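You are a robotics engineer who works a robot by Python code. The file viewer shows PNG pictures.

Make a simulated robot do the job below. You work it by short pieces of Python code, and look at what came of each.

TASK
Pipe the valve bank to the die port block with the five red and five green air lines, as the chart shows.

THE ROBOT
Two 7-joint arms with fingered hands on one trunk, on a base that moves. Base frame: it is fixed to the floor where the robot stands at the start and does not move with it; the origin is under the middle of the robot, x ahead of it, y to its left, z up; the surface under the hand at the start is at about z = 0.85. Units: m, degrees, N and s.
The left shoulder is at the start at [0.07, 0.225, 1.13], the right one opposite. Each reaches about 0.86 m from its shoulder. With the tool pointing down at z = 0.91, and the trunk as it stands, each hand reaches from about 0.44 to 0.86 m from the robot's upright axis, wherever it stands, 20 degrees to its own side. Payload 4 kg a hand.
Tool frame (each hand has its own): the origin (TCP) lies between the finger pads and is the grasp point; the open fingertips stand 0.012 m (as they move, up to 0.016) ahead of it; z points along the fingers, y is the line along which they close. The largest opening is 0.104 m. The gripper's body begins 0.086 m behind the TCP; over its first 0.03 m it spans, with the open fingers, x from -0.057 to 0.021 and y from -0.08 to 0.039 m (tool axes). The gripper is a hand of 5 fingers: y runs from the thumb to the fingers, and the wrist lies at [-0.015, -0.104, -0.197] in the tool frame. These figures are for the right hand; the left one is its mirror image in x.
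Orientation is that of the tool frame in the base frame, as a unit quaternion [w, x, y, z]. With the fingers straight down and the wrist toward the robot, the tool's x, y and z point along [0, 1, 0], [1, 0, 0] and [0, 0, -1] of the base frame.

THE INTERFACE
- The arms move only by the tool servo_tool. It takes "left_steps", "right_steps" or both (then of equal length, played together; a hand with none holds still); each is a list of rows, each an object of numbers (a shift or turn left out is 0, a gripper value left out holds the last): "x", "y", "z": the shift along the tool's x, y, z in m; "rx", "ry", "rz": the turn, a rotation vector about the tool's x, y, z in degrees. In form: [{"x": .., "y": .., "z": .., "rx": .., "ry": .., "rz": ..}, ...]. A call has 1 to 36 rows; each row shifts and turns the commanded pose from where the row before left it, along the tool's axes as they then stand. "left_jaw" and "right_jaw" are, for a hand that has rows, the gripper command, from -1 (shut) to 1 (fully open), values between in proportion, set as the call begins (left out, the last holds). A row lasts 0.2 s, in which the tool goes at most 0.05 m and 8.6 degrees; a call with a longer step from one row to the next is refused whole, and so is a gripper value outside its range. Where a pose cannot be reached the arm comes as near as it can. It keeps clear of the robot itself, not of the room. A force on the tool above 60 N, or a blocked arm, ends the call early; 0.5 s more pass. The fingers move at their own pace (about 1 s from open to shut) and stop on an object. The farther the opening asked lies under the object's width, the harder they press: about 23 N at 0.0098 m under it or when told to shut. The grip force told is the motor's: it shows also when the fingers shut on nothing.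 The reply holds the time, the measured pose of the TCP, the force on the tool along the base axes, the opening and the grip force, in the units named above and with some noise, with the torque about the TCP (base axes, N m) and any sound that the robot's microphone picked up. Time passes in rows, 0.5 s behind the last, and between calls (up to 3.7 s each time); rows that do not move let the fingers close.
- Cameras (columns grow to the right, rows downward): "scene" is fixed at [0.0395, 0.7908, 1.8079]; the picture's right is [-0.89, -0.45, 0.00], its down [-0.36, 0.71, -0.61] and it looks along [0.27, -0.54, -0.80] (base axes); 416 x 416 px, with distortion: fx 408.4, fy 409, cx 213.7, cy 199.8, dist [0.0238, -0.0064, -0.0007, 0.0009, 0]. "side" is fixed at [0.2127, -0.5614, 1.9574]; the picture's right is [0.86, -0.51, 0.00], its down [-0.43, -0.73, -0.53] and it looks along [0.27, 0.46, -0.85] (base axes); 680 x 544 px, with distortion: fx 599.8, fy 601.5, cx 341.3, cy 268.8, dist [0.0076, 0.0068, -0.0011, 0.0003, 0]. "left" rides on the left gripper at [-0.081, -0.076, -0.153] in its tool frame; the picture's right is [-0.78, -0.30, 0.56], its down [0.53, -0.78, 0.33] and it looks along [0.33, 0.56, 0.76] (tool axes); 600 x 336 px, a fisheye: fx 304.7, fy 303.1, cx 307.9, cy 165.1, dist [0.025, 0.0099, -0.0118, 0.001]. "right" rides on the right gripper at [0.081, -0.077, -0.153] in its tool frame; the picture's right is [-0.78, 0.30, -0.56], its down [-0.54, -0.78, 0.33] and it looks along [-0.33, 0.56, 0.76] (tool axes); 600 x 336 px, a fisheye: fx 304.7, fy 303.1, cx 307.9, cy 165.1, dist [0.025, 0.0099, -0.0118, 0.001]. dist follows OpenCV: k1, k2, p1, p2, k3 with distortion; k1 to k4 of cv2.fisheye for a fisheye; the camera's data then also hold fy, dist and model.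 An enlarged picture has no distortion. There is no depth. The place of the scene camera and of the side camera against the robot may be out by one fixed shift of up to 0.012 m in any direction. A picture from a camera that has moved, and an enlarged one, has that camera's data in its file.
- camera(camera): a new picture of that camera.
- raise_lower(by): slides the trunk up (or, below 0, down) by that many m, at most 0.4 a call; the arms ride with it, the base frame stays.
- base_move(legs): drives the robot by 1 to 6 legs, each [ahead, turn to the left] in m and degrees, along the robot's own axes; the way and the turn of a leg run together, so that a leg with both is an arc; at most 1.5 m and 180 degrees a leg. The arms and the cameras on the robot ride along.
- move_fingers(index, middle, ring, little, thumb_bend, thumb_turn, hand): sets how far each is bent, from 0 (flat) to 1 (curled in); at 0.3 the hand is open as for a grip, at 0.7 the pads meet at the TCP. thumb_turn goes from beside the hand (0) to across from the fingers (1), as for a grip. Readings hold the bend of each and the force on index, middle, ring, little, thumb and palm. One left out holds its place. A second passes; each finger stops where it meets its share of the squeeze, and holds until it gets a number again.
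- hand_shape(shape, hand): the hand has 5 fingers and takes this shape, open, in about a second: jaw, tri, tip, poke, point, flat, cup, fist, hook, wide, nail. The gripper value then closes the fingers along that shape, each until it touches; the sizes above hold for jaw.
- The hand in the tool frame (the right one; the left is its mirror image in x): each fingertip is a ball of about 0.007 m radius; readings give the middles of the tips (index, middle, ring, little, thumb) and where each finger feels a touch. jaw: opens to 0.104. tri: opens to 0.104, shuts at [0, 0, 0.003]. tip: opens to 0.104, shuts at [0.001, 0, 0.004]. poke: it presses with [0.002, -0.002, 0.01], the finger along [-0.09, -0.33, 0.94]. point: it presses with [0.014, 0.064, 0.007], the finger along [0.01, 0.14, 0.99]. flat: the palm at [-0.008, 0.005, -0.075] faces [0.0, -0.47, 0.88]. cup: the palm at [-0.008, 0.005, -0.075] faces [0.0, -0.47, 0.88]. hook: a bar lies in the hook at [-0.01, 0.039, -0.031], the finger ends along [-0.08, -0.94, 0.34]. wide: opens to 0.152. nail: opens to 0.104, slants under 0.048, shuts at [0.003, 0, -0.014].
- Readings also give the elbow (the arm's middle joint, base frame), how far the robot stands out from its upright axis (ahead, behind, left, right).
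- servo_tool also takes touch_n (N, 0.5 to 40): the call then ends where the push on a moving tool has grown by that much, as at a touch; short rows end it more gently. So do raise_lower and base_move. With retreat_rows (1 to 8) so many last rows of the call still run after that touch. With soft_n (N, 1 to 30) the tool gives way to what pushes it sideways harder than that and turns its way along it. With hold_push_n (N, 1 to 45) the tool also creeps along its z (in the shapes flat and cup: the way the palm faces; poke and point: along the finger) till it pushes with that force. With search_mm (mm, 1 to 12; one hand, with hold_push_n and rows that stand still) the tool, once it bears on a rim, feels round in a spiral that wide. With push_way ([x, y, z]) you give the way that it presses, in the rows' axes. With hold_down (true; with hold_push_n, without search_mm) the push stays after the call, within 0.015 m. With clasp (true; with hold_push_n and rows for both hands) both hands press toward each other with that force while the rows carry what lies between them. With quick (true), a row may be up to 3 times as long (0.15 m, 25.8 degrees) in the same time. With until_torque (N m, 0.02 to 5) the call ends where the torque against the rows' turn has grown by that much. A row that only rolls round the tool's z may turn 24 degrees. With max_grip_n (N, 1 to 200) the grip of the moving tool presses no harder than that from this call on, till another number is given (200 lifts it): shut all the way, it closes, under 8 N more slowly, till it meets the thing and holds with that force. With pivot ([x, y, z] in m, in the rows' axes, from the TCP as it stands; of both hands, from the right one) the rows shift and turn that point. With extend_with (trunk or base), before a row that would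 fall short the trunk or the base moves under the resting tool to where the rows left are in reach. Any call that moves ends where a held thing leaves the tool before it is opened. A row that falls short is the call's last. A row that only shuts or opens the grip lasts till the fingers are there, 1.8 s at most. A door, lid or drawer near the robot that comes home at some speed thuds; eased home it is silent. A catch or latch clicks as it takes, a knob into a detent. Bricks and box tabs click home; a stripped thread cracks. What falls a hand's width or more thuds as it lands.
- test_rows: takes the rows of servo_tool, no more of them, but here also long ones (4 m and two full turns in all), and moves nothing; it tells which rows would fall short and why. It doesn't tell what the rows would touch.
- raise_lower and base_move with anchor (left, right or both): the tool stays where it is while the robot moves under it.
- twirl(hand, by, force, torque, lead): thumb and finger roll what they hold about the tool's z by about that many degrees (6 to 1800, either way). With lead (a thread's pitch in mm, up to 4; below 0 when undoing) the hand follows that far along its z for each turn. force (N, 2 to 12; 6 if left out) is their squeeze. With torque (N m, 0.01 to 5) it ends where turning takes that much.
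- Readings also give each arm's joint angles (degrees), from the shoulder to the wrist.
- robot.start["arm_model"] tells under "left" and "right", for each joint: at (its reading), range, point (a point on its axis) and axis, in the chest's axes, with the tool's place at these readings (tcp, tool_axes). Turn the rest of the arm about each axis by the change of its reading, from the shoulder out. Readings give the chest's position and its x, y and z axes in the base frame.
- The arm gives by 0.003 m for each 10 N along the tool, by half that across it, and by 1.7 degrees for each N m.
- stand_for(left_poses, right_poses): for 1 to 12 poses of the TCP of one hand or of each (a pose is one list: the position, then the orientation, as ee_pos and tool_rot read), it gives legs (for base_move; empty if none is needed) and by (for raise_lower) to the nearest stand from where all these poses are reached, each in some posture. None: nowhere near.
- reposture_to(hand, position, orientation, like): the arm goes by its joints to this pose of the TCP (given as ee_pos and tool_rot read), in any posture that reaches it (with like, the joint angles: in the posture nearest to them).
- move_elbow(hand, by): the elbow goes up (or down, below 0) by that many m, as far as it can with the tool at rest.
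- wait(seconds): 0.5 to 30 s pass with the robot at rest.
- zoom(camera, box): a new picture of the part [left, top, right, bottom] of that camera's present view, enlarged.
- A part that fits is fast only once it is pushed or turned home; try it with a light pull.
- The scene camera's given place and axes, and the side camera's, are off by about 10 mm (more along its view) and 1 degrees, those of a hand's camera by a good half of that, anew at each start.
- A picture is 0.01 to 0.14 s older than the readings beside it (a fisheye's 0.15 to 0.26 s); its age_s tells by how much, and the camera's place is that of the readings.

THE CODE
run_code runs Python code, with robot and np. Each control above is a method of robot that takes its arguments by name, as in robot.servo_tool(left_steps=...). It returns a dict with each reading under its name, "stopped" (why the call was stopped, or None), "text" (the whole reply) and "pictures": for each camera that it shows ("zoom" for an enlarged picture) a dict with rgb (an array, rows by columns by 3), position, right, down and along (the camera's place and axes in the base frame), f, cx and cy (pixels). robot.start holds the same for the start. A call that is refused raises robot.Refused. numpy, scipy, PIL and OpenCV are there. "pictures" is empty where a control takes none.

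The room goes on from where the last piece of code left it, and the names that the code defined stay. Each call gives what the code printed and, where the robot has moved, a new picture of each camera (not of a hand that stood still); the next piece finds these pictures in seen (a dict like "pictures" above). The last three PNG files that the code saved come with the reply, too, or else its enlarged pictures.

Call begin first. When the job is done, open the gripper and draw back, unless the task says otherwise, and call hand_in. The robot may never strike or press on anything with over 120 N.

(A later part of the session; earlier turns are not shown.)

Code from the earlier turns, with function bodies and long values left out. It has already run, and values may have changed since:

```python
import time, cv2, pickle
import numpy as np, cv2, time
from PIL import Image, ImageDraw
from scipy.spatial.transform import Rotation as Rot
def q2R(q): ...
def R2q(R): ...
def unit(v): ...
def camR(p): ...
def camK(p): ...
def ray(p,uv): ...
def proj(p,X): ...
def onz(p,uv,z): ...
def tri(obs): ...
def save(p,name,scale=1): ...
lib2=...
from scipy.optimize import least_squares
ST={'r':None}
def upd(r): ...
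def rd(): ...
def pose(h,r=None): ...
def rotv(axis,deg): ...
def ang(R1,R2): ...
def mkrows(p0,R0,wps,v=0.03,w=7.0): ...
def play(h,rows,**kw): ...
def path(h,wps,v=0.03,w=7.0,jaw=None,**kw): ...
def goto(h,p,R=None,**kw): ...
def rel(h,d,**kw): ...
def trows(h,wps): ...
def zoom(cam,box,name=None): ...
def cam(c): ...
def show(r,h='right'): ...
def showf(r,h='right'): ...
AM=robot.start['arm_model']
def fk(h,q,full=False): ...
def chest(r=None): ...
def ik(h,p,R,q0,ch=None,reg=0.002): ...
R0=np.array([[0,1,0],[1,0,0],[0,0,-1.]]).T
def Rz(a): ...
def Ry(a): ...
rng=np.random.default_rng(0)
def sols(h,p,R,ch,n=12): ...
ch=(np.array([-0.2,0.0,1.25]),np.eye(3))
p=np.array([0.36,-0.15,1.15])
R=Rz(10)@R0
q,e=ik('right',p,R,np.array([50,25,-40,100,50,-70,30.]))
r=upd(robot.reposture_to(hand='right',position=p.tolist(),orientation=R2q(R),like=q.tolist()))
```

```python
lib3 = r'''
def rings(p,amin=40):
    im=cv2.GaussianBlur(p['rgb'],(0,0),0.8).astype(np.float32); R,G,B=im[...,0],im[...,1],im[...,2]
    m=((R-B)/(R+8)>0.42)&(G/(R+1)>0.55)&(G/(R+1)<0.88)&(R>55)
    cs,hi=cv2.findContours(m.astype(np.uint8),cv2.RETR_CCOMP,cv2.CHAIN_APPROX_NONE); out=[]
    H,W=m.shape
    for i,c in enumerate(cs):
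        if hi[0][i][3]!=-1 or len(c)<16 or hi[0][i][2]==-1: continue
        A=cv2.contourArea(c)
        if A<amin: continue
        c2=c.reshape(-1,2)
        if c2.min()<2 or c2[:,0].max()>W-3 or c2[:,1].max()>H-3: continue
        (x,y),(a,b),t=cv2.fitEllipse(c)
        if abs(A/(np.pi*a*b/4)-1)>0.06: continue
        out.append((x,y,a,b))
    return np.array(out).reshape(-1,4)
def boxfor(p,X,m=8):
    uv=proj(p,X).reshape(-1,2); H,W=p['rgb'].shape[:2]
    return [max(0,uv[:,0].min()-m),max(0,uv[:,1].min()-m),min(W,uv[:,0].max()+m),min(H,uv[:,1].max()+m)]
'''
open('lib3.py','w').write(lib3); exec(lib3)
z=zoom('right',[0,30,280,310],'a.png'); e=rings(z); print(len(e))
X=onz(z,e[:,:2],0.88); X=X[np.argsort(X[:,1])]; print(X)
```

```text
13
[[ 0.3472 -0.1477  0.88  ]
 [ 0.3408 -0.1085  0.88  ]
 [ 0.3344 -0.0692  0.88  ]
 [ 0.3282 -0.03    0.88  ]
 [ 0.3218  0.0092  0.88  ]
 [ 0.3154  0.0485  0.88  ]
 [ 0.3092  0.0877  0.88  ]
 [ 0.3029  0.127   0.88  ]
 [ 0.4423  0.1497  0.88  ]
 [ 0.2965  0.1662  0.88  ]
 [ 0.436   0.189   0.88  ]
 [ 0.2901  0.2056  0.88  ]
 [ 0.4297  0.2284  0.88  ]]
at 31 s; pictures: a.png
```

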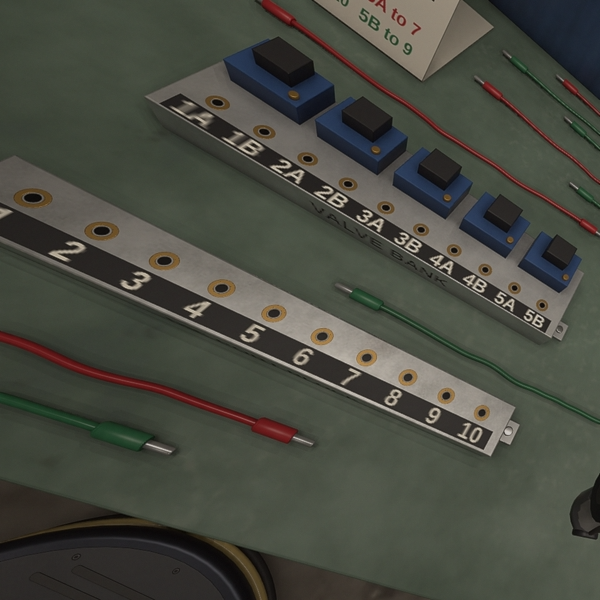

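```python
th=np.radians(9.17); U=np.array([np.sin(th),-np.cos(th),0]); V=np.array([np.cos(th),np.sin(th),0])
PORT=np.array([np.array([0.2901,0.2056,0.88])+0.0398*i*U for i in range(10)]+[np.array([0.4297,0.2284,0.88])+0.0398*i*U for i in range(10)])
OBS=[]
def collect(c,tol=0.012):
    p=cam(c); H,W=p['rgb'].shape[:2]; n=0; got={}
    uv=proj(p,PORT); cz=(PORT-p['position'])@camR(p); okk=(uv[:,0]>5)&(uv[:,0]<W-5)&(uv[:,1]>5)&(uv[:,1]<H-5)&(cz[:,2]/np.linalg.norm(cz,axis=1)>0.45)
    for g in ([0,1,2,3,4],[5,6,7,8,9],[10,11,12,13,14],[15,16,17,18,19]):
        g=[i for i in g if okk[i]]
        if not g: continue
        try: z=zoom(c,boxfor(p,PORT[g],14))
        except robot.Refused as ex: print(ex); continue
        e=rings(z)
        for x,y,a_,b_ in e:
            X=onz(z,(x,y),0.88); d=np.linalg.norm(PORT-X,axis=1); i=int(d.argmin())
            if d[i]<tol and i in g:
                got[i]=((x-z['cx'])/z['f'],(y-z['cy'])/z['f'])
    o=dict(cam=c,position=p['position'],R=camR(p),pts=got)
    if c in('left','right'): o['tool']=pose(c,rd())
    OBS.append(o); print(c,len(got),end='; ')
    return o
rd()
collect('right')
for p,R in [([0.36,-0.10,1.05],Rz(10)@R0),([0.40,-0.05,1.03],Rz(40)@R0),([0.36,0.0,1.03],Rz(10)@R0@Ry(40)),([0.42,-0.08,1.02],Rz(-10)@R0@Ry(40)),([0.40,-0.15,1.03],Rz(50)@R0@Ry(20)),([0.40,-0.12,1.06],Rz(10)@R0@Ry(-30)),([0.42,-0.2,1.05],Rz(45)@R0@Ry(-35)),([0.40,-0.2,1.08],Rz(10)@R0@Ry(20)@rotv([1,0,0],-25))]:
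    r=goto('right',p,R); rd(); collect('right'); print(r['right_joint angles'],r['right_elbow'])
```

```text
right 19; right 19; [61.5, 30.0, -53.1, 105.5, 41.6, -91.0, 45.8] [0.113, -0.3771, 1.1198]
right 19; [63.7, 23.9, -54.1, 87.7, 56.4, -74.8, 10.3] [0.1313, -0.3472, 1.1213]
right 12; [45.5, 25.0, -41.5, 99.6, 53.2, -63.9, 51.9] [0.0781, -0.3525, 1.0484]
right 9; [43.3, 27.9, -36.9, 97.0, 41.0, -63.1, 63.5] [0.067, -0.3692, 1.0432]
right 20; [61.1, 29.8, -41.0, 69.0, 84.9, -81.9, -18.3] [0.1124, -0.3771, 1.123]
right 10; [71.9, 20.5, -68.2, 94.3, 25.6, -102.1, 35.7] [0.151, -0.3272, 1.1593]
right 6; [68.3, 44.1, -66.9, 103.8, 39.5, -67.5, 2.1] [0.0833, -0.4405, 1.166]
right 13; [47.0, 54.5, -43.7, 111.4, 42.4, -48.6, 53.6] [0.0063, -0.4869, 1.122]
at 54 s; pictures: scene, right, side, 104_zoom.png, 105_zoom.png, 106_zoom.png
```

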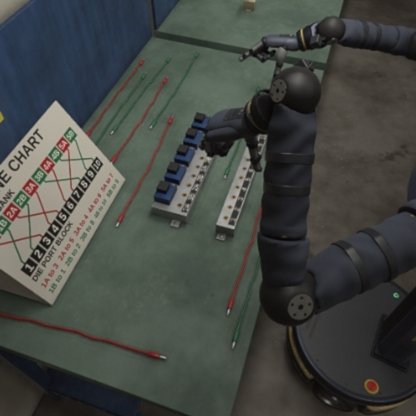

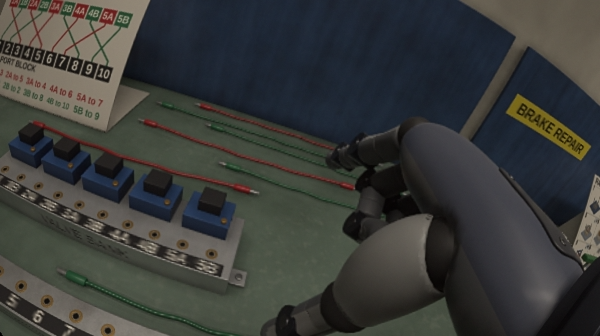

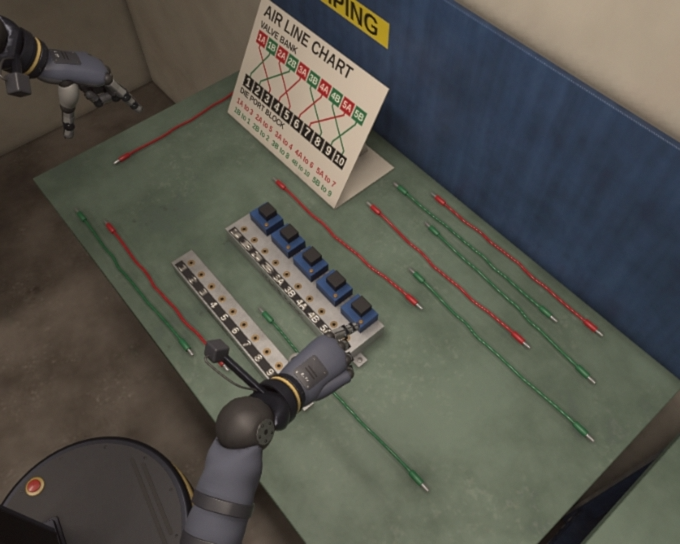

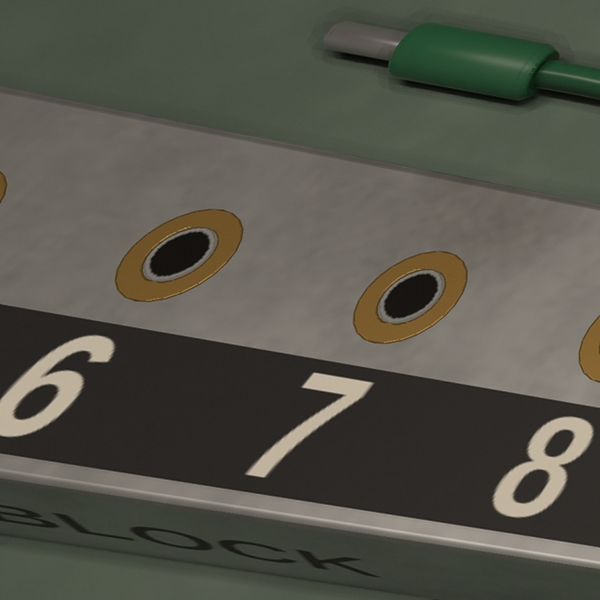

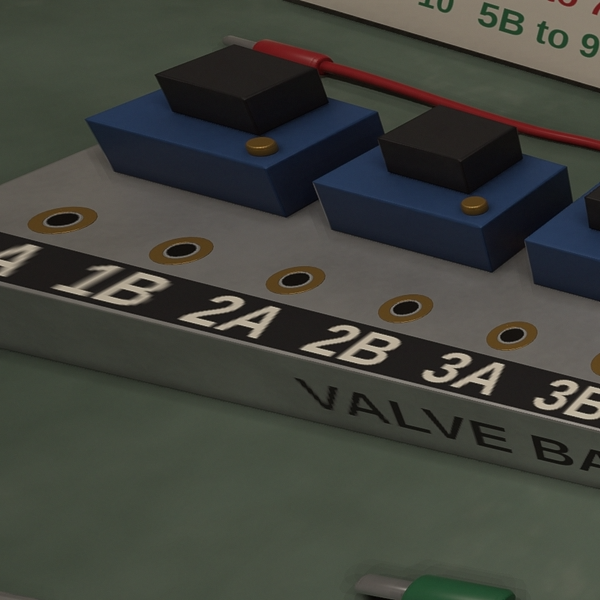

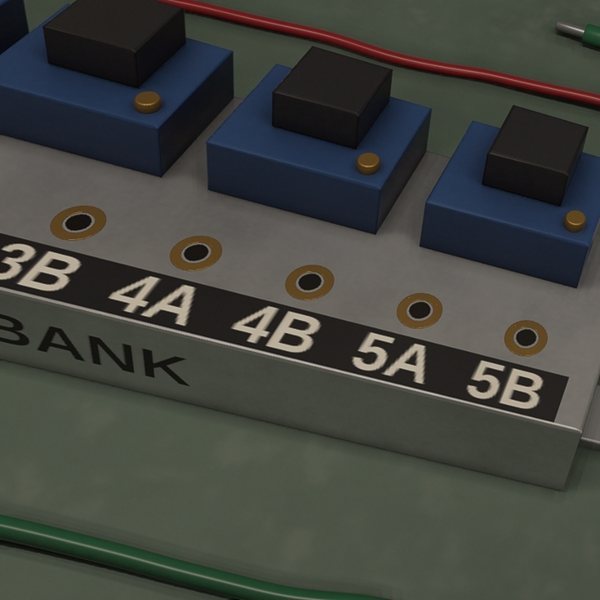

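```python
r=goto('right',[0.33,-0.40,1.08],Rz(0)@R0@Ry(10))
collect('side',0.018)
collect('left')
for p,R in [([0.30,0.25,1.08],Rz(10)@R0),([0.36,0.16,1.04],Rz(-20)@R0),([0.34,0.10,1.03],Rz(10)@R0@Ry(-40)),([0.40,0.14,1.03],Rz(25)@R0@Ry(-40)),([0.38,0.2,1.03],Rz(-35)@R0@Ry(-20)),([0.38,0.2,1.06],Rz(5)@R0@Ry(25)),([0.40,0.24,1.05],Rz(-35)@R0@Ry(30)),([0.36,0.27,1.08],Rz(0)@R0@Ry(-20)@rotv([1,0,0],-25))]:
    r=goto('left',p,R); rd(); collect('left'); print(r['left_joint angles'],r['left_elbow'])
r=goto('left',[0.25,0.42,1.08],R0@Ry(-10))
collect('side',0.018); collect('scene',0.018)
save(cam('scene'),'a.png')
```

```text
side 20; left 10; left 2; [60.8, 55.3, -49.5, 122.0, 49.6, -95.9, 61.1] [0.0331, 0.4875, 1.165]
left 18; [61.2, 42.6, -54.3, 106.2, 53.1, -78.3, 32.9] [0.0791, 0.4321, 1.1402]
left 14; [38.9, 42.5, -40.8, 116.5, 41.6, -63.3, 76.7] [0.0229, 0.4396, 1.0628]
  left off target by 3.3 mm 0.3 deg
left 8; [41.0, 39.1, -39.6, 108.9, 31.8, -66.9, 85.9] [0.0373, 0.4228, 1.0623]
left 9; [56.6, 44.4, -43.8, 84.5, 85.8, -71.8, -1.9] [0.0638, 0.4436, 1.1291]
left 9; [72.7, 32.1, -68.0, 99.9, 32.1, -105.5, 47.5] [0.13, 0.3856, 1.1703]
left 3; [70.2, 49.7, -68.3, 106.5, 42.1, -71.3, 11.5] [0.0665, 0.4628, 1.1805]
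left 12; [46.7, 71.2, -49.3, 120.8, 34.2, -46.0, 73.4] [-0.0503, 0.5328, 1.1753]
side 20; scene 20;
at 81 s; pictures: scene, right, left, side, a.png
```

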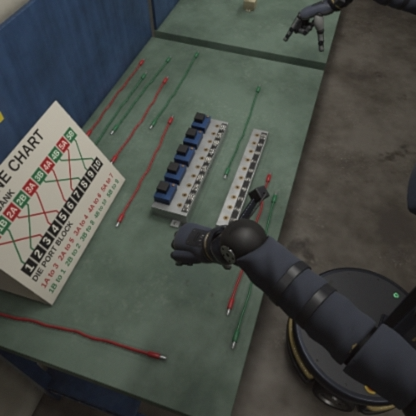

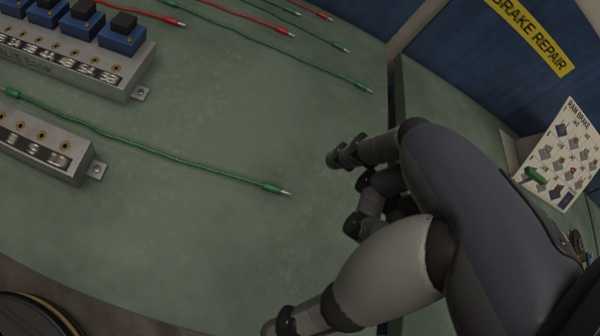

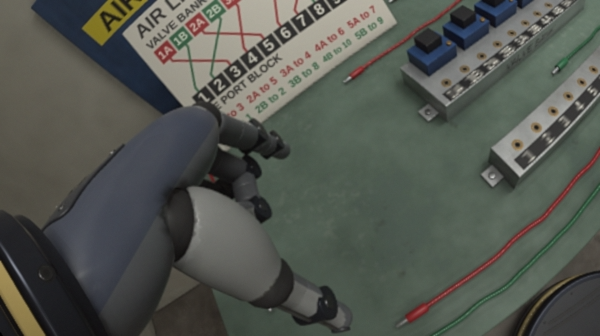

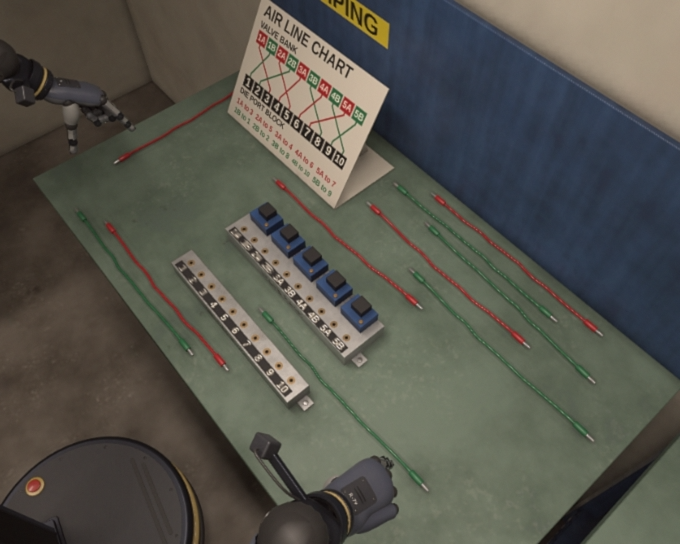

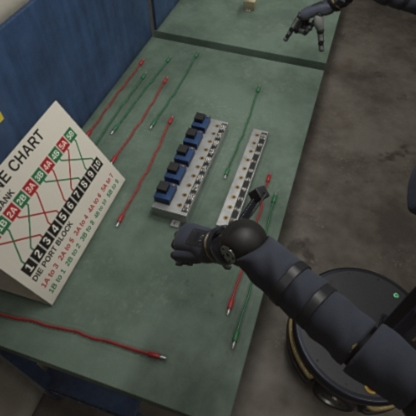

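```python
def grid(g):
    out=[]
    for k in (0,1):
        x,y,z,t=g[4*k:4*k+4]; u=np.array([np.sin(t),-np.cos(t),0]); out+=[np.array([x,y,z])+g[8]*i*u for i in range(10)]
    return np.array(out)
CN=['left','right','side','scene']
def resid(x,perview=True,split=False):
    Pp=grid(x[:9]); res=[]; pr=[]
    for j,o in enumerate(OBS):
        c=x[9+6*CN.index(o['cam']):][:6]
        R=o['R']@Rot.from_rotvec(c[3:]).as_matrix(); t=o['position']+o['R']@c[:3]
        if o['cam'] in('left','right') and perview:
            v=x[33+6*j:][:6]; t=t+v[:3]; R=Rot.from_rotvec(v[3:]).as_matrix()@R
        idx=list(o['pts']); n=np.array([o['pts'][i] for i in idx]); d=np.c_[n,np.ones(len(n))]; d/=np.linalg.norm(d,axis=1)[:,None]
        cc=(Pp[idx]-t)@R; L=np.linalg.norm(cc,axis=1)[:,None]
        res.append(((cc/L-d)*L).ravel()/0.00015)
    for k in range(4):
        c=x[9+6*k:][:6]; pr+=list(c[:3]/(0.005 if k<2 else 0.012))+list(c[3:]/np.radians(0.6 if k<2 else 1))
    v=x[33:].reshape(-1,6); pr+=list((v[:,:3]/0.0006).ravel())+list((v[:,3:]/np.radians(0.08)).ravel())
    if split: return res
    return np.r_[np.concatenate(res),pr]
x0=np.r_[0.2901,0.2056,0.88,th,0.4297,0.2284,0.88,th,0.04,np.zeros(24+6*len(OBS))]
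s=least_squares(resid,x0,loss='soft_l1',x_scale=0.001); x=s.x
print(x[:9],np.degrees(x[[3,7]]),x[8])
for k in range(4): c=x[9+6*k:][:6]; print(CN[k],c[:3]*1000,np.degrees(c[3:]))
for j,(o,rr) in enumerate(zip(OBS,resid(x,split=True))):
    v=x[33+6*j:][:6]; print(o['cam'],len(o['pts']),'rms mm %.2f'%(np.sqrt(np.mean(rr**2)*3)*0.15),np.round(v[:3]*1000,1),np.round(np.degrees(v[3:]),2))
```

```text
[0.2963 0.1949 0.8898 0.1676 0.4297 0.2175 0.8898 0.1673 0.0381] [9.6043 9.5845] 0.03806193453332254
left [2.3082 2.0918 5.901 ] [0.3068 0.0408 0.1301]
right [-2.469  -5.5225 11.1421] [-0.0922  0.0912 -0.7624]
side [ 3.2154  7.768  15.053 ] [ 0.5611 -0.0864  0.1124]
scene [ 6.8617 -0.6726  3.2086] [ 0.2999 -0.2288 -1.2834]
right 19 rms mm 0.04 [ 0.1  0.2 -0.4] [0.04 0.04 0.01]
right 19 rms mm 0.04 [-0.3  0.   0.3] [-0.01 -0.02  0.03]
right 19 rms mm 0.06 [-0.3 -0.2 -1.1] [-0.02 -0.03  0.05]
right 12 rms mm 0.05 [-0.2  0.2  0. ] [ 0.08  0.   -0.07]
right 9 rms mm 0.04 [ 0.  -1.  -0.1] [-0.05  0.    0.03]
right 20 rms mm 0.04 [ 0.1 -0.1  0.8] [-0.01 -0.03  0.03]
right 10 rms mm 0.04 [-0.4  0.1  0.6] [-0.02  0.02 -0.05]
right 6 rms mm 0.04 [ 0.8  0.  -1.8] [-0.01  0.03 -0.03]
right 13 rms mm 0.03 [ 0.6 -0.   0.6] [ 0.05 -0.03 -0.1 ]
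side 20 rms mm 0.05 [0. 0. 0.] [0. 0. 0.]
left 10 rms mm 0.04 [-0.1  0.1  0.5] [-0.01 -0.01  0.  ]
left 2 rms mm 0.03 [-0.3  0.  -0.2] [0.   0.05 0.  ]
left 18 rms mm 0.04 [ 0.6  0.1 -0. ] [-0.01 -0.05  0.  ]
left 14 rms mm 0.04 [ 1.1  0.4 -0.2] [-0.02 -0.02  0.06]
left 8 rms mm 0.03 [-0.2  0.2  0.6] [ 0.    0.   -0.05]
left 9 rms mm 0.05 [-0.4  0.3  0.5] [0.03 0.02 0.01]
left 9 rms mm 0.05 [-0.6  0.9 -0.8] [0.06 0.06 0.02]
left 3 rms mm 0.04 [-0.1 -0.9  0.1] [-0.04  0.   -0.07]
left 12 rms mm 0.04 [ 1.2 -1.4 -0.8] [-0.03 -0.   -0.  ]
side 20 rms mm 0.05 [0. 0. 0.] [0. 0. 0.]
scene 20 rms mm 0.05 [0. 0. 0.] [0. 0. 0.]
at 81 s; pictures: none, as the robot has not moved
```

```python
f2=lambda x: np.r_[resid(x),(x[8]-0.038)/0.00001,(x[3]-x[7])/1e-5,(x[2]-x[6])/1e-5]
s=least_squares(f2,x,x_scale=0.001); x=s.x
print(x[:9],np.degrees(x[[3,7]]))
PORT=grid(x[:9]); TH=np.degrees(x[3]); U=np.array([np.sin(x[3]),-np.cos(x[3]),0]); V=np.array([np.cos(x[3]),np.sin(x[3]),0]); ZT=x[2]
print((PORT[10]-PORT[0])@V,(PORT[10]-PORT[0])@U)
CAL={CN[k]:x[9+6*k:][:6].copy() for k in range(4)}; print(CAL)
pickle.dump(dict(PORT=PORT,TH=TH,CAL=CAL,OBS=OBS,x=x),open('cal.pkl','wb'))
lib4=r'''
def fix(p,c):
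    if p.get('fixed'): return p
    q=dict(p); R=camR(p); k=CAL[c]
    q['position']=np.array(p['position'])+R@k[:3]; R=R@Rot.from_rotvec(k[3:]).as_matrix()
    q['right'],q['down'],q['along']=R.T; q['fixed']=True; q['cam']=c
    return q
def zoom(c,box,name=None):
    p=fix(robot.zoom(camera=c,box=[float(b) for b in box])['pictures']['zoom'],c)
    if name: save(p,name)
    return p
def cam(c): return fix(robot.camera(camera=c)['pictures'][c],c)
def zat(c,X,half=0.04,name=None,p=None):
    p=p or cam(c); X=np.array(X,float); uv=proj(p,X); H,W=p['rgb'].shape[:2]
    s=half/np.linalg.norm(X-p['position'])*p['f']
    b=[max(0,uv[0]-s),max(0,uv[1]-s),min(W,uv[0]+s),min(H,uv[1]+s)]
    return zoom(c,b,name)
def mosaic(ps,name,h=600):
    ims=[Image.fromarray(p['rgb'] if isinstance(p,dict) else p) for p in ps]
    ims=[i if i.height==h else i.resize((int(i.width*h/i.height),h),Image.LANCZOS) for i in ims]
    M=Image.new('RGB',(sum(i.width for i in ims),h)); o=0
    for i in ims: M.paste(i,(o,0)); o+=i.width
    M.save(name)
def mark(p,X,col=(255,255,0),r=2,im=None):
    im=(p['rgb'] if im is None else im).copy()
    for u,v in proj(p,X).reshape(-1,2):
        if abs(u)<1e4 and abs(v)<1e4: cv2.circle(im,(int(round(u*16)),int(round(v*16))),r*16,col,1,cv2.LINE_AA,4)
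    return im
def B(u,v,z=0):  # block coords: u along the row from port 1, v from the port row toward the valves, z absolute
    return np.array([PORT[0][0],PORT[0][1],0])+u*U+v*V+np.array([0,0,z])
def toB(X):
    d=np.array(X,float)-np.array([PORT[0][0],PORT[0][1],0]); return np.stack([d@U,d@V,d[...,2]],-1)
'''
open('lib4.py','w').write(lib4); exec(lib4)
za=zat('right',[0.46,-0.42,0.86],0.04); zb=zat('side',[0.46,-0.42,0.86],0.04)
save(za,'a.png'); save(zb,'b.png'); print(za['f'],zb['f'])
```

```text
[0.2963 0.1948 0.8903 0.1674 0.4294 0.2172 0.8903 0.1674 0.038 ] [9.5895 9.5895]
0.13503147849903843 1.600888300036887e-05
{'left': array([0.0025, 0.002 , 0.0061, 0.0055, 0.0006, 0.0023]), 'right': array([-0.0028, -0.0057,  0.0112, -0.0018,  0.0018, -0.0133]), 'side': array([ 0.0026,  0.0073,  0.0164,  0.0096, -0.0013,  0.002 ]), 'scene': array([ 0.007 , -0.0009,  0.0047,  0.0053, -0.004 , -0.0223])}
2238.2 7622.1
at 81 s; pictures: a.png, b.png
```

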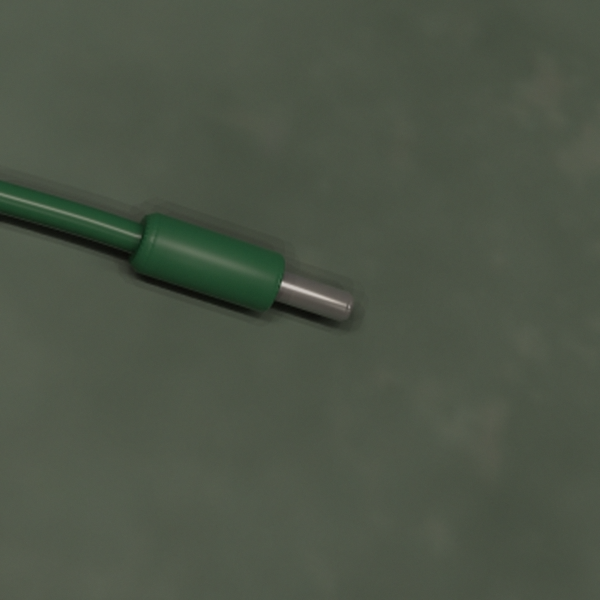

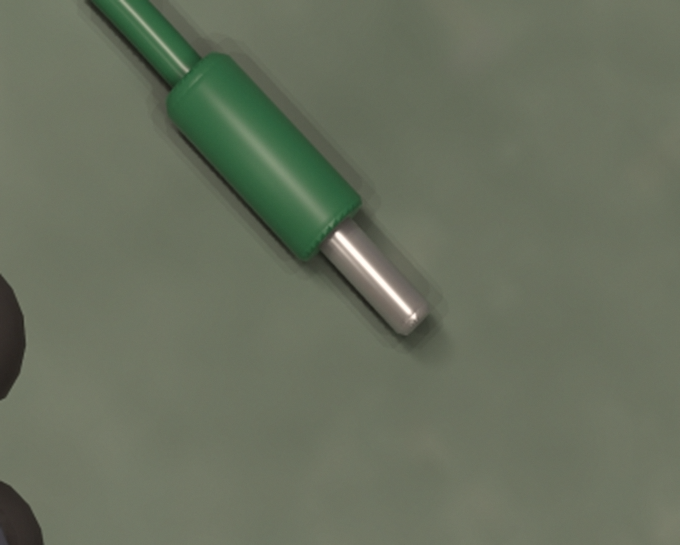

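```python
T=tri([(za,(350,307)),(zb,(414,321))]); F=tri([(za,(277,287)),(zb,(330,228))]); Rr=tri([(za,(143,242)),(zb,(192,80))])
print(T,F,Rr); print(np.linalg.norm(T[0]-F[0]),np.linalg.norm(F[0]-Rr[0]))
D=np.linalg.norm(F[0]-zb['position']); print('px mm',D/zb['f']*1000, np.hypot(60,61)*D/zb['f'])
za=zat('side',B(0.33,0.16,0.90),0.07); zb=zat('scene',B(0.33,0.16,0.90),0.07)
g=[B(u,v,ZT) for u in (0.304,0.342,0.38) for v in (0.135,0.155,0.175,0.195,0.215)]
save(mark(za,g),'a.png'); save(mark(zb,g),'b.png')
```

```text
(array([ 0.4656, -0.4302,  0.8556]), [0.48, 0.48]) (array([ 0.4622, -0.4148,  0.8562]), [1.12, 1.12]) (array([ 0.4579, -0.3881,  0.8541]), [0.7, 0.7])
0.015831101373167115 0.027140072996972964
px mm 0.147002544121806 0.01257795551546489
at 81 s; pictures: a.png, b.png
```

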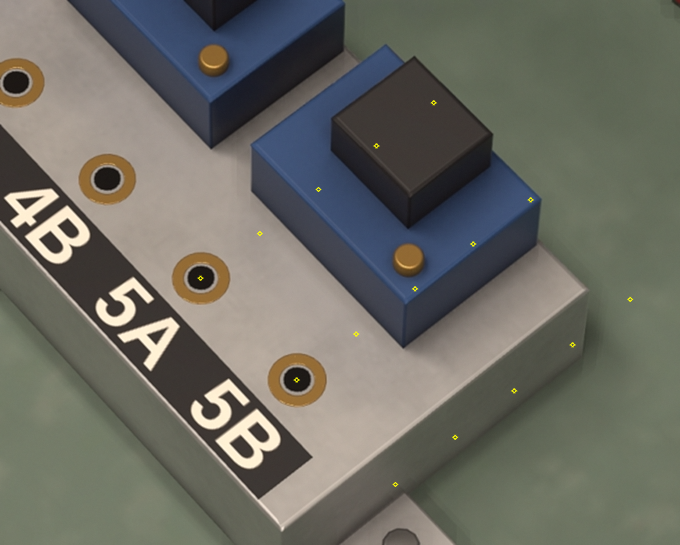

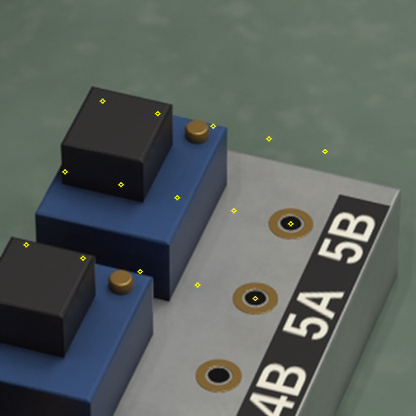

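```python
for nm,a_,b_ in [('blue top R',(404,297),(227,127)),('blue bot R',(403,346),(227,183)),('blue top L',(252,146),(169,243)),('black top FR',(410,193),(172,104)),('black top FL',(332,121),(142,157)),('btn',(409,257),(197,129)),('block FR',(282,527),(400,190))]:
    X,e=tri([(za,a_),(zb,b_)]); print(nm,toB(X)-[0,0.135,ZT],e)
S=fix(robot.start['pictures']['side'],'side')
for nm,uv in dict(R2a=(115,163),R1a=(108,222),R1b=(227,370),G1a=(82,213),G1b=(192,355),G2a=(261,308),G2b=(428,491),R3a=(275,179),R3b=(422,308),R4a=(368,203),R4b=(529,347),G5a=(395,184),G5b=(557,321),R5a=(433,195),R5b=(602,334),G4a=(427,223),G4b=(595,383),G3a=(409,268),G3b=(594,441),corner=(34,180),edge=(270,500),back=(680,395),chartFR=(335,207),chartBR=(393,169),chartFL=(228,113)).items():
    X=onz(S,uv,0.853); print(nm,X,toB(X))
```

```text
blue top R [0.352  0.0262 0.0265] [0.54, 0.54]
blue bot R [0.3529 0.0262 0.0012] [0.28, 0.28]
blue top L [0.2939 0.0262 0.0252] [0.02, 0.02]
black top FR [0.3377 0.0403 0.0439] [0.44, 0.44]
black top FL [0.3095 0.04   0.0442] [0.59, 0.59]
btn [0.3452 0.0341 0.0288] [0.22, 0.22]
block FR [ 0.3704 -0.0293 -0.0007] [0.39, 0.39]
R2a [0.2546 0.5841 0.853 ] [-0.3909  0.0237  0.853 ]
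R1a [0.1809 0.4202 0.853 ] [-0.2415 -0.0762  0.853 ]
R1b [ 0.2609 -0.0453  0.853 ] [ 0.2308 -0.0748  0.853 ]
G1a [0.1383 0.4753 0.853 ] [-0.303 -0.109  0.853]
G1b [0.215  0.0189 0.853 ] [ 0.1599 -0.1094  0.853 ]
G2a [0.3793 0.0439 0.853 ] [0.1626 0.0567 0.853 ]
G2b [ 0.4665 -0.4296  0.853 ] [0.644  0.0638 0.853 ]
R3a [0.5649 0.3404 0.853 ] [-0.0989  0.2891  0.853 ]
R3b [ 0.6653 -0.1264  0.853 ] [0.3781 0.3103 0.853 ]
R4a [0.7164 0.1652 0.853 ] [0.0991 0.4094 0.853 ]
R4b [ 0.797  -0.3074  0.853 ] [0.5786 0.41   0.853 ]
G5a [0.8017 0.1811 0.853 ] [0.0977 0.4961 0.853 ]
G5b [ 0.8838 -0.2917  0.853 ] [0.5775 0.4983 0.853 ]
R5a [0.8594 0.1076 0.853 ] [0.1798 0.5407 0.853 ]
R5b [ 0.9412 -0.36    0.853 ] [0.6545 0.5435 0.853 ]
G4a [0.8004 0.0479 0.853 ] [0.2288 0.4726 0.853 ]
G4b [ 0.8557 -0.4301  0.853 ] [0.7094 0.4475 0.853 ]
G3a [ 0.6974 -0.0314  0.853 ] [0.2898 0.3579 0.853 ]
G3b [ 0.7755 -0.5117  0.853 ] [0.7765 0.3548 0.853 ]
corner [0.0713 0.63   0.853 ] [-0.4666 -0.1494  0.853 ]
edge [ 0.2235 -0.3025  0.853 ] [ 0.4782 -0.1546  0.853 ]
back [ 0.976  -0.5294  0.853 ] [0.8273 0.5496 0.853 ]
chartFR [0.6449 0.1942 0.853 ] [0.0586 0.3436 0.853 ]
chartBR [0.8236 0.2228 0.853 ] [0.0602 0.5246 0.853 ]
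chartFL [0.5632 0.6012 0.853 ] [-0.3563  0.3309  0.853 ]
at 81 s; pictures: none, as the robot has not moved
```

```python
def RI(h,psi,t=45):
    # plug-in orientation: psi = lean turned from along the row toward the robot
    return Rz(TH-psi)@R0@Ry(t) if h=='right' else Rz(TH+psi)@R0@Ry(-t)
r=goto('right',B(0.52,-0.06,0.93),RI('right',0),jaw=-0.74); show(r); showf(r)
r=goto('right',B(0.52,-0.06,0.875),v=0.015,touch_n=2); show(r); showf(r)
if not r['stopped']:
    r=goto('right',B(0.52,-0.06,0.853),v=0.002,touch_n=1.5); show(r); showf(r)
print(r['text'][-900:])
p,R=pose('right')
za=zat('side',p+[0,-0.02,0.02],0.06); zb=zat('scene',p+[0,-0.02,0.02],0.06); zc=zat('left',p+[0,-0.02,0.02],0.08) if 0 else None
mosaic([za,zb],'a.png',545)
r=rel('right',[0,0,0.05])
```

```text
None pos [0.3238, -0.3296, 0.93] q [-0.293, 0.596, 0.704, 0.25] F [0.4, -1.5, -0.2] w 0.0181 gf 0.0 J [29.7, 63.4, -39.3, 80.1, 120.9, -47.9, -11.9] elb [-0.0568, -0.5131, 1.1206]
  ff [0.0, 0.0, 0.0, 0.1, 0.0, 0.1] idx [0.0008, 0.0121, 0.0038] thumb [0.0007, -0.0155, 0.0024]
None pos [0.325, -0.3281, 0.8748] q [-0.292, 0.597, 0.704, 0.25] F [0.6, 0.6, 0.2] w 0.0138 gf 0.0 J [26.8, 57.6, -38.6, 73.1, 120.9, -47.7, -19.1] elb [-0.0524, -0.4977, 1.0896]
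  ff [0.1, 0.0, 0.1, 0.0, 0.1, 0.0] idx [0.0006, 0.0127, 0.0036] thumb [-0.0001, -0.0152, 0.0031]
STOP: stopped in row 9 (right hand): the force on the tool changed by as much as was asked; the commanded pose now lies on the row's line, as far along as the tool got
  right off target by 9.6 mm 0.0 deg
stopped in row 9 (right hand): the force on the tool changed by as much as was asked; the commanded pose now lies on the row's line, as far along as the tool got pos [0.324, -0.3284, 0.8626] q [-0.292, 0.597, 0.704, 0.25] F [0.5, 0.1, 1.0] w 0.0141 gf 0.1 J [26.1, 56.2, -38.2, 71.2, 120.9, -47.8, -21.0] elb [-0.052, -0.4913, 1.0828]
  ff [0.0, 0.1, 0.0, 0.0, 0.8, 0.0] idx [0.0006, 0.0127, 0.0036] thumb [0.0007, -0.0151, 0.004]
ht_shape: tip
right_bend: [0.64, 0.93, 0.95, 0.96, 0.64, 1.0]
right_finger forces: [0.0, 0.1, 0.0, 0.0, 0.8, 0.0]
right_fingertips: [[0.0006, 0.0127, 0.0036], [-0.0087, -0.0041, -0.0469], [-0.0248, -0.0069, -0.0554], [-0.0358, -0.0084, -0.0622], [0.0007, -0.0151, 0.004]]
right_touch: [-, -, -, -, [-0.0055, -0.0153, 0.0111]]
right_joint angles: [26.1, 56.2, -38.2, 71.2, 120.9, -47.8, -21.0]
right_elbow: [-0.052, -0.4913, 1.0828]
right joints allow a turn about the tool's z of: [150.0, -50.0]
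trunk travel left (down, up): [-0.745, 0.195]
robot x, y, heading: [-0.2181, 0.0008, 0.0]
stands out: [0.599, 0.27, 0.619, 0.567]
chest position: [-0.2203, 0.0006, 1.2504]
chest axes: [[1.0, -0.0028, 0.0], [0.0028, 1.0, 0.0], [0.0, 0.0, 1.0]]
stopped in row 9 (right hand): the force on the tool changed by as much as was asked; the commanded pose now lies on the row's line, as far along as the tool got
at 89 s; pictures: scene, right, side, a.png
```

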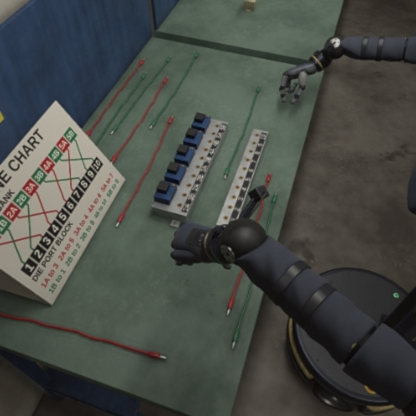

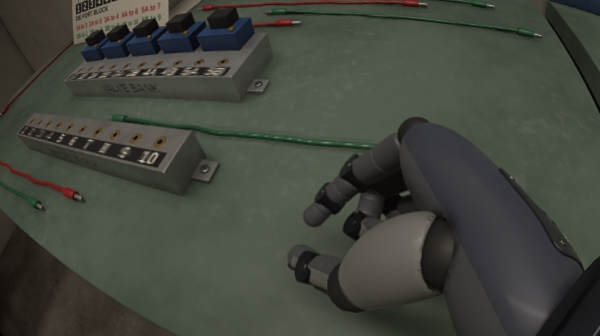

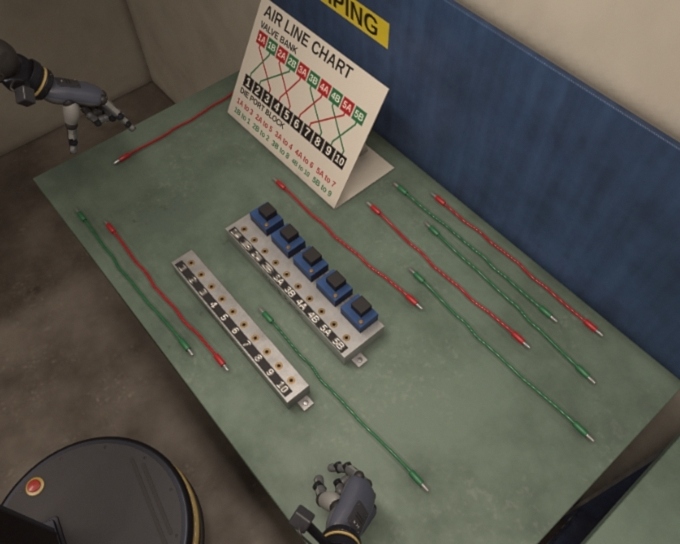

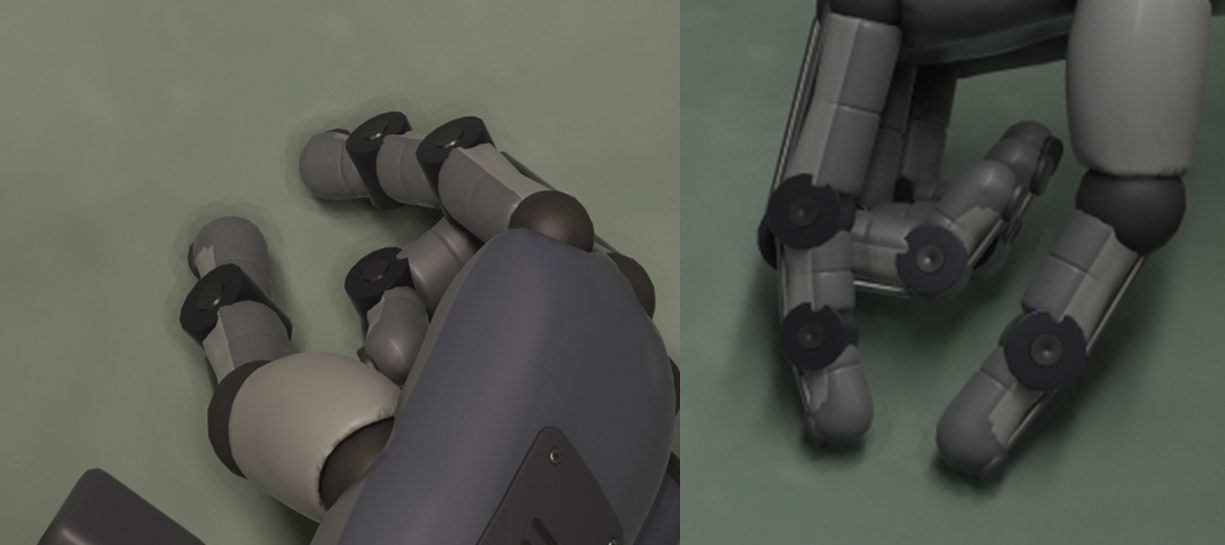

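```python
k=416/545
for nm,a_,b_ in [('DIP',(378,135),(808,337)),('PIP',(452,140),(803,211)),('tIP',(210,295),(1046,351)),('mDIP',(376,270),(929,259)),('itip',(330,165),(843,415)),('ttip',(232,250),(970,440))]:
    X,e=tri([(za,a_),(zb,((b_[0]-680)*k,b_[1]*k))]); print(nm,R.T@(X-p),e)
ZTAB=0.851
def RP(h,d,t=45):
    # pick orientation: d = horizontal direction in which the pin points
    a=np.degrees(np.arctan2(d[1],d[0]))
    return Rz(a+90)@R0@Ry(-t) if h=='right' else Rz(a-90)@R0@Ry(t)
CC=np.array([0,-0.001,0.0035])
tip=T[0].copy(); d=T[0]-Rr[0]; d[2]=0; d=unit(d); g=tip-0.033*d; g[2]=0.860
R=RP('right',d); pt=g-R@CC; print(pt,R)
r=path('right',[(pose('right')[0]+[0,0,0.04],pose('right')[1]),(pt+[0,0,0.09],R),(pt+[0,0,0.02],R)],jaw=-0.45); show(r); showf(r)
za=zat('right',g,0.04); zb=zat('side',g,0.04); zc=zat('scene',g,0.04)
mosaic([mark(za,[tip,g]),mark(zb,[tip,g]),mark(zc,[tip,g])],'a.png',500)
```

```text
DIP [ 0.0059  0.0222 -0.0081] [0.14, 0.14]
PIP [ 0.0099  0.0298 -0.0326] [0.21, 0.21]
tIP [ 0.0081 -0.0264 -0.0156] [0.33, 0.33]
mDIP [-0.0035  0.0028 -0.0302] [0.23, 0.23]
itip [-0.001   0.012   0.0053] [0.4, 0.4]
ttip [-0.0008 -0.0151  0.0046] [0.52, 0.52]
[ 0.4602 -0.3951  0.8625] [[-0.1271  0.9837  0.1271]
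 [ 0.6956  0.1797 -0.6956]
 [-0.7071  0.     -0.7071]]
None pos [0.46, -0.3936, 0.8834] q [0.293, 0.592, 0.709, -0.245] F [0.2, 0.2, 0.5] w 0.0283 gf 0.1 J [54.4, 40.7, -70.0, 74.4, 8.8, -62.4, 25.8] elb [0.067, -0.4249, 1.1012]
  ff [0.0, 0.0, 0.0, 0.0, 0.1, 0.0] idx [0.0003, 0.0203, 0.004] thumb [0.0005, -0.0221, 0.0027]
at 93 s; pictures: scene, right, side, a.png
```

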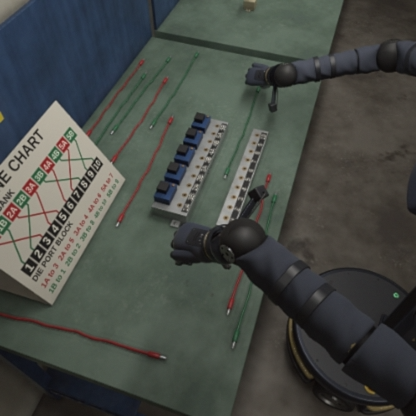

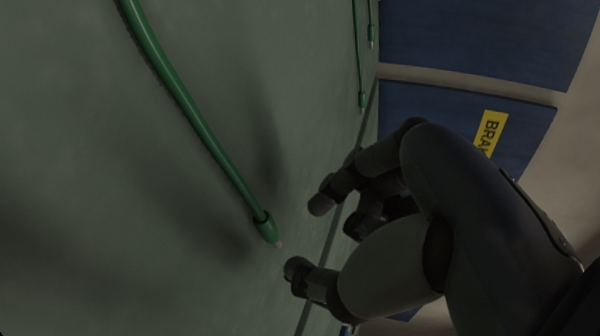

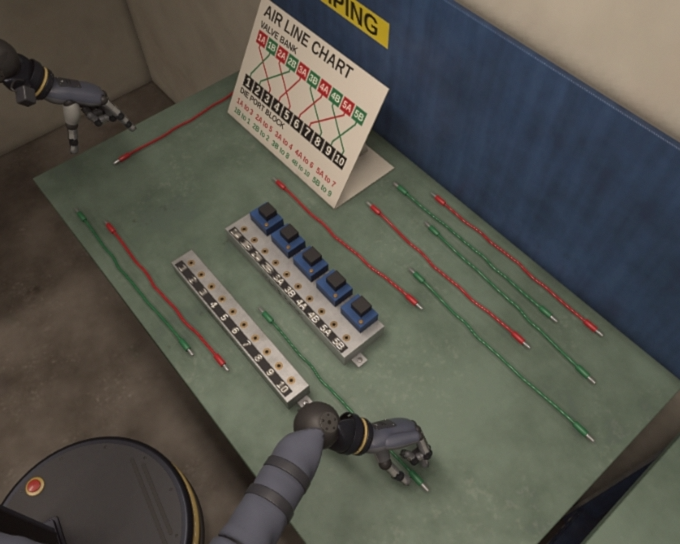

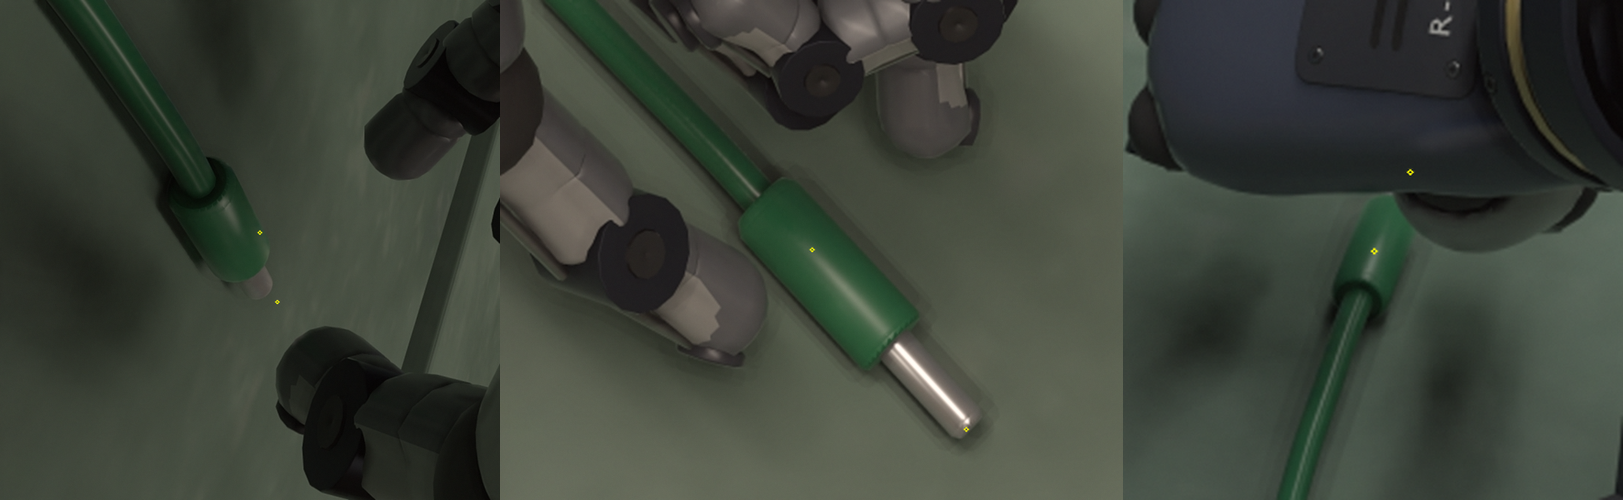

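```python
r=rd(); show(r)
za=zat('right',g,0.04); save(mark(za,[tip,g]),'a.png')
r=goto('right',pt+[0,0,0.004],R,v=0.01); show(r)
r=goto('right',pt+[0,0,-0.004],R,v=0.002,touch_n=1.5); show(r); showf(r)
r=upd(robot.servo_tool(right_steps=[{}]*3,right_jaw=-1,max_grip_n=15)); show(r); showf(r); print(r['right_touch'] if 'right_touch' in r else '')
r=rd(); show(r); showf(r)
r=rel('right',[0,0,0.03],v=0.008); r=rd(); show(r); showf(r); print(r.get('right_touch'))
g2=pose('right')[0]
za=zat('right',g2,0.04); zb=zat('side',g2,0.04); zc=zat('scene',g2,0.04)
mosaic([za,zb,zc],'b.png',500)
```

```text
None pos [0.4595, -0.3937, 0.8836] q [0.293, 0.592, 0.709, -0.245] F [1.4, -0.9, 0.5] w 0.0283 gf 0.1 J [54.4, 40.7, -70.0, 74.5, 8.9, -62.4, 25.8] elb [0.069, -0.4292, 1.1006]
None pos [0.4607, -0.396, 0.8664] q [0.293, 0.592, 0.709, -0.245] F [-0.5, -0.1, -1.1] w 0.0283 gf 0.2 J [53.3, 39.6, -70.1, 71.8, 7.5, -60.3, 26.7] elb [0.0661, -0.4245, 1.0952]
STOP: stopped in row 4 (right hand): the force on the tool changed by as much as was asked; the commanded pose now lies on the row's line, as far along as the tool got
stopped in row 4 (right hand): the force on the tool changed by as much as was asked; the commanded pose now lies on the row's line, as far along as the tool got pos [0.4602, -0.3944, 0.8612] q [0.297, 0.589, 0.71, -0.244] F [1.1, 0.1, 0.7] w 0.0286 gf 0.0 J [52.9, 39.4, -70.6, 71.5, 6.5, -59.7, 27.5] elb [0.0673, -0.4215, 1.0929]
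  ff [0.5, 0.0, 0.1, 0.1, 0.1, 0.0] idx [0.0003, 0.0203, 0.004] thumb [0.0005, -0.0221, 0.0027]
None pos [0.4618, -0.3936, 0.8628] q [0.299, 0.589, 0.71, -0.244] F [-0.2, 0.8, 3.4] w 0.0034 gf 5.8 J [52.9, 39.4, -70.6, 71.5, 6.4, -59.7, 27.5] elb [0.0673, -0.4215, 1.0929]
  ff [4.5, 0.1, 0.0, 0.1, 1.7, 0.0] idx [0.0012, 0.0099, 0.005] thumb [-0.0003, -0.0129, 0.0043]
[[0.0018, 0.0075, 0.0086], None, None, None, [0.0005, -0.0069, 0.0052]]
None pos [0.46, -0.3943, 0.8626] q [0.297, 0.588, 0.711, -0.246] F [1.4, -0.3, 3.0] w 0.007 gf 15.0 J [52.9, 39.4, -70.6, 71.5, 6.7, -59.9, 27.3] elb [0.0671, -0.4188, 1.0921]
  ff [16.6, 0.0, 0.0, 0.0, 13.2, 0.0] idx [0.0016, 0.0103, 0.0041] thumb [-0.0005, -0.0113, 0.0023]
  right off target by 3.2 mm 0.2 deg
None pos [0.4609, -0.3933, 0.8896] q [0.295, 0.588, 0.711, -0.246] F [0.9, 1.0, 0.4] w 0.0087 gf 6.8 J [54.7, 41.2, -69.3, 75.3, 9.4, -62.8, 24.3] elb [0.0691, -0.4279, 1.1069]
  ff [5.3, 0.1, 0.0, 0.1, 5.5, 0.1] idx [0.0017, 0.009, 0.0039] thumb [0.0008, -0.0127, 0.0021]
[[0.0018, 0.0042, 0.0052], None, None, None, [0.0025, -0.0068, 0.0039]]
at 101 s; pictures: scene, right, side, a.png, b.png
```

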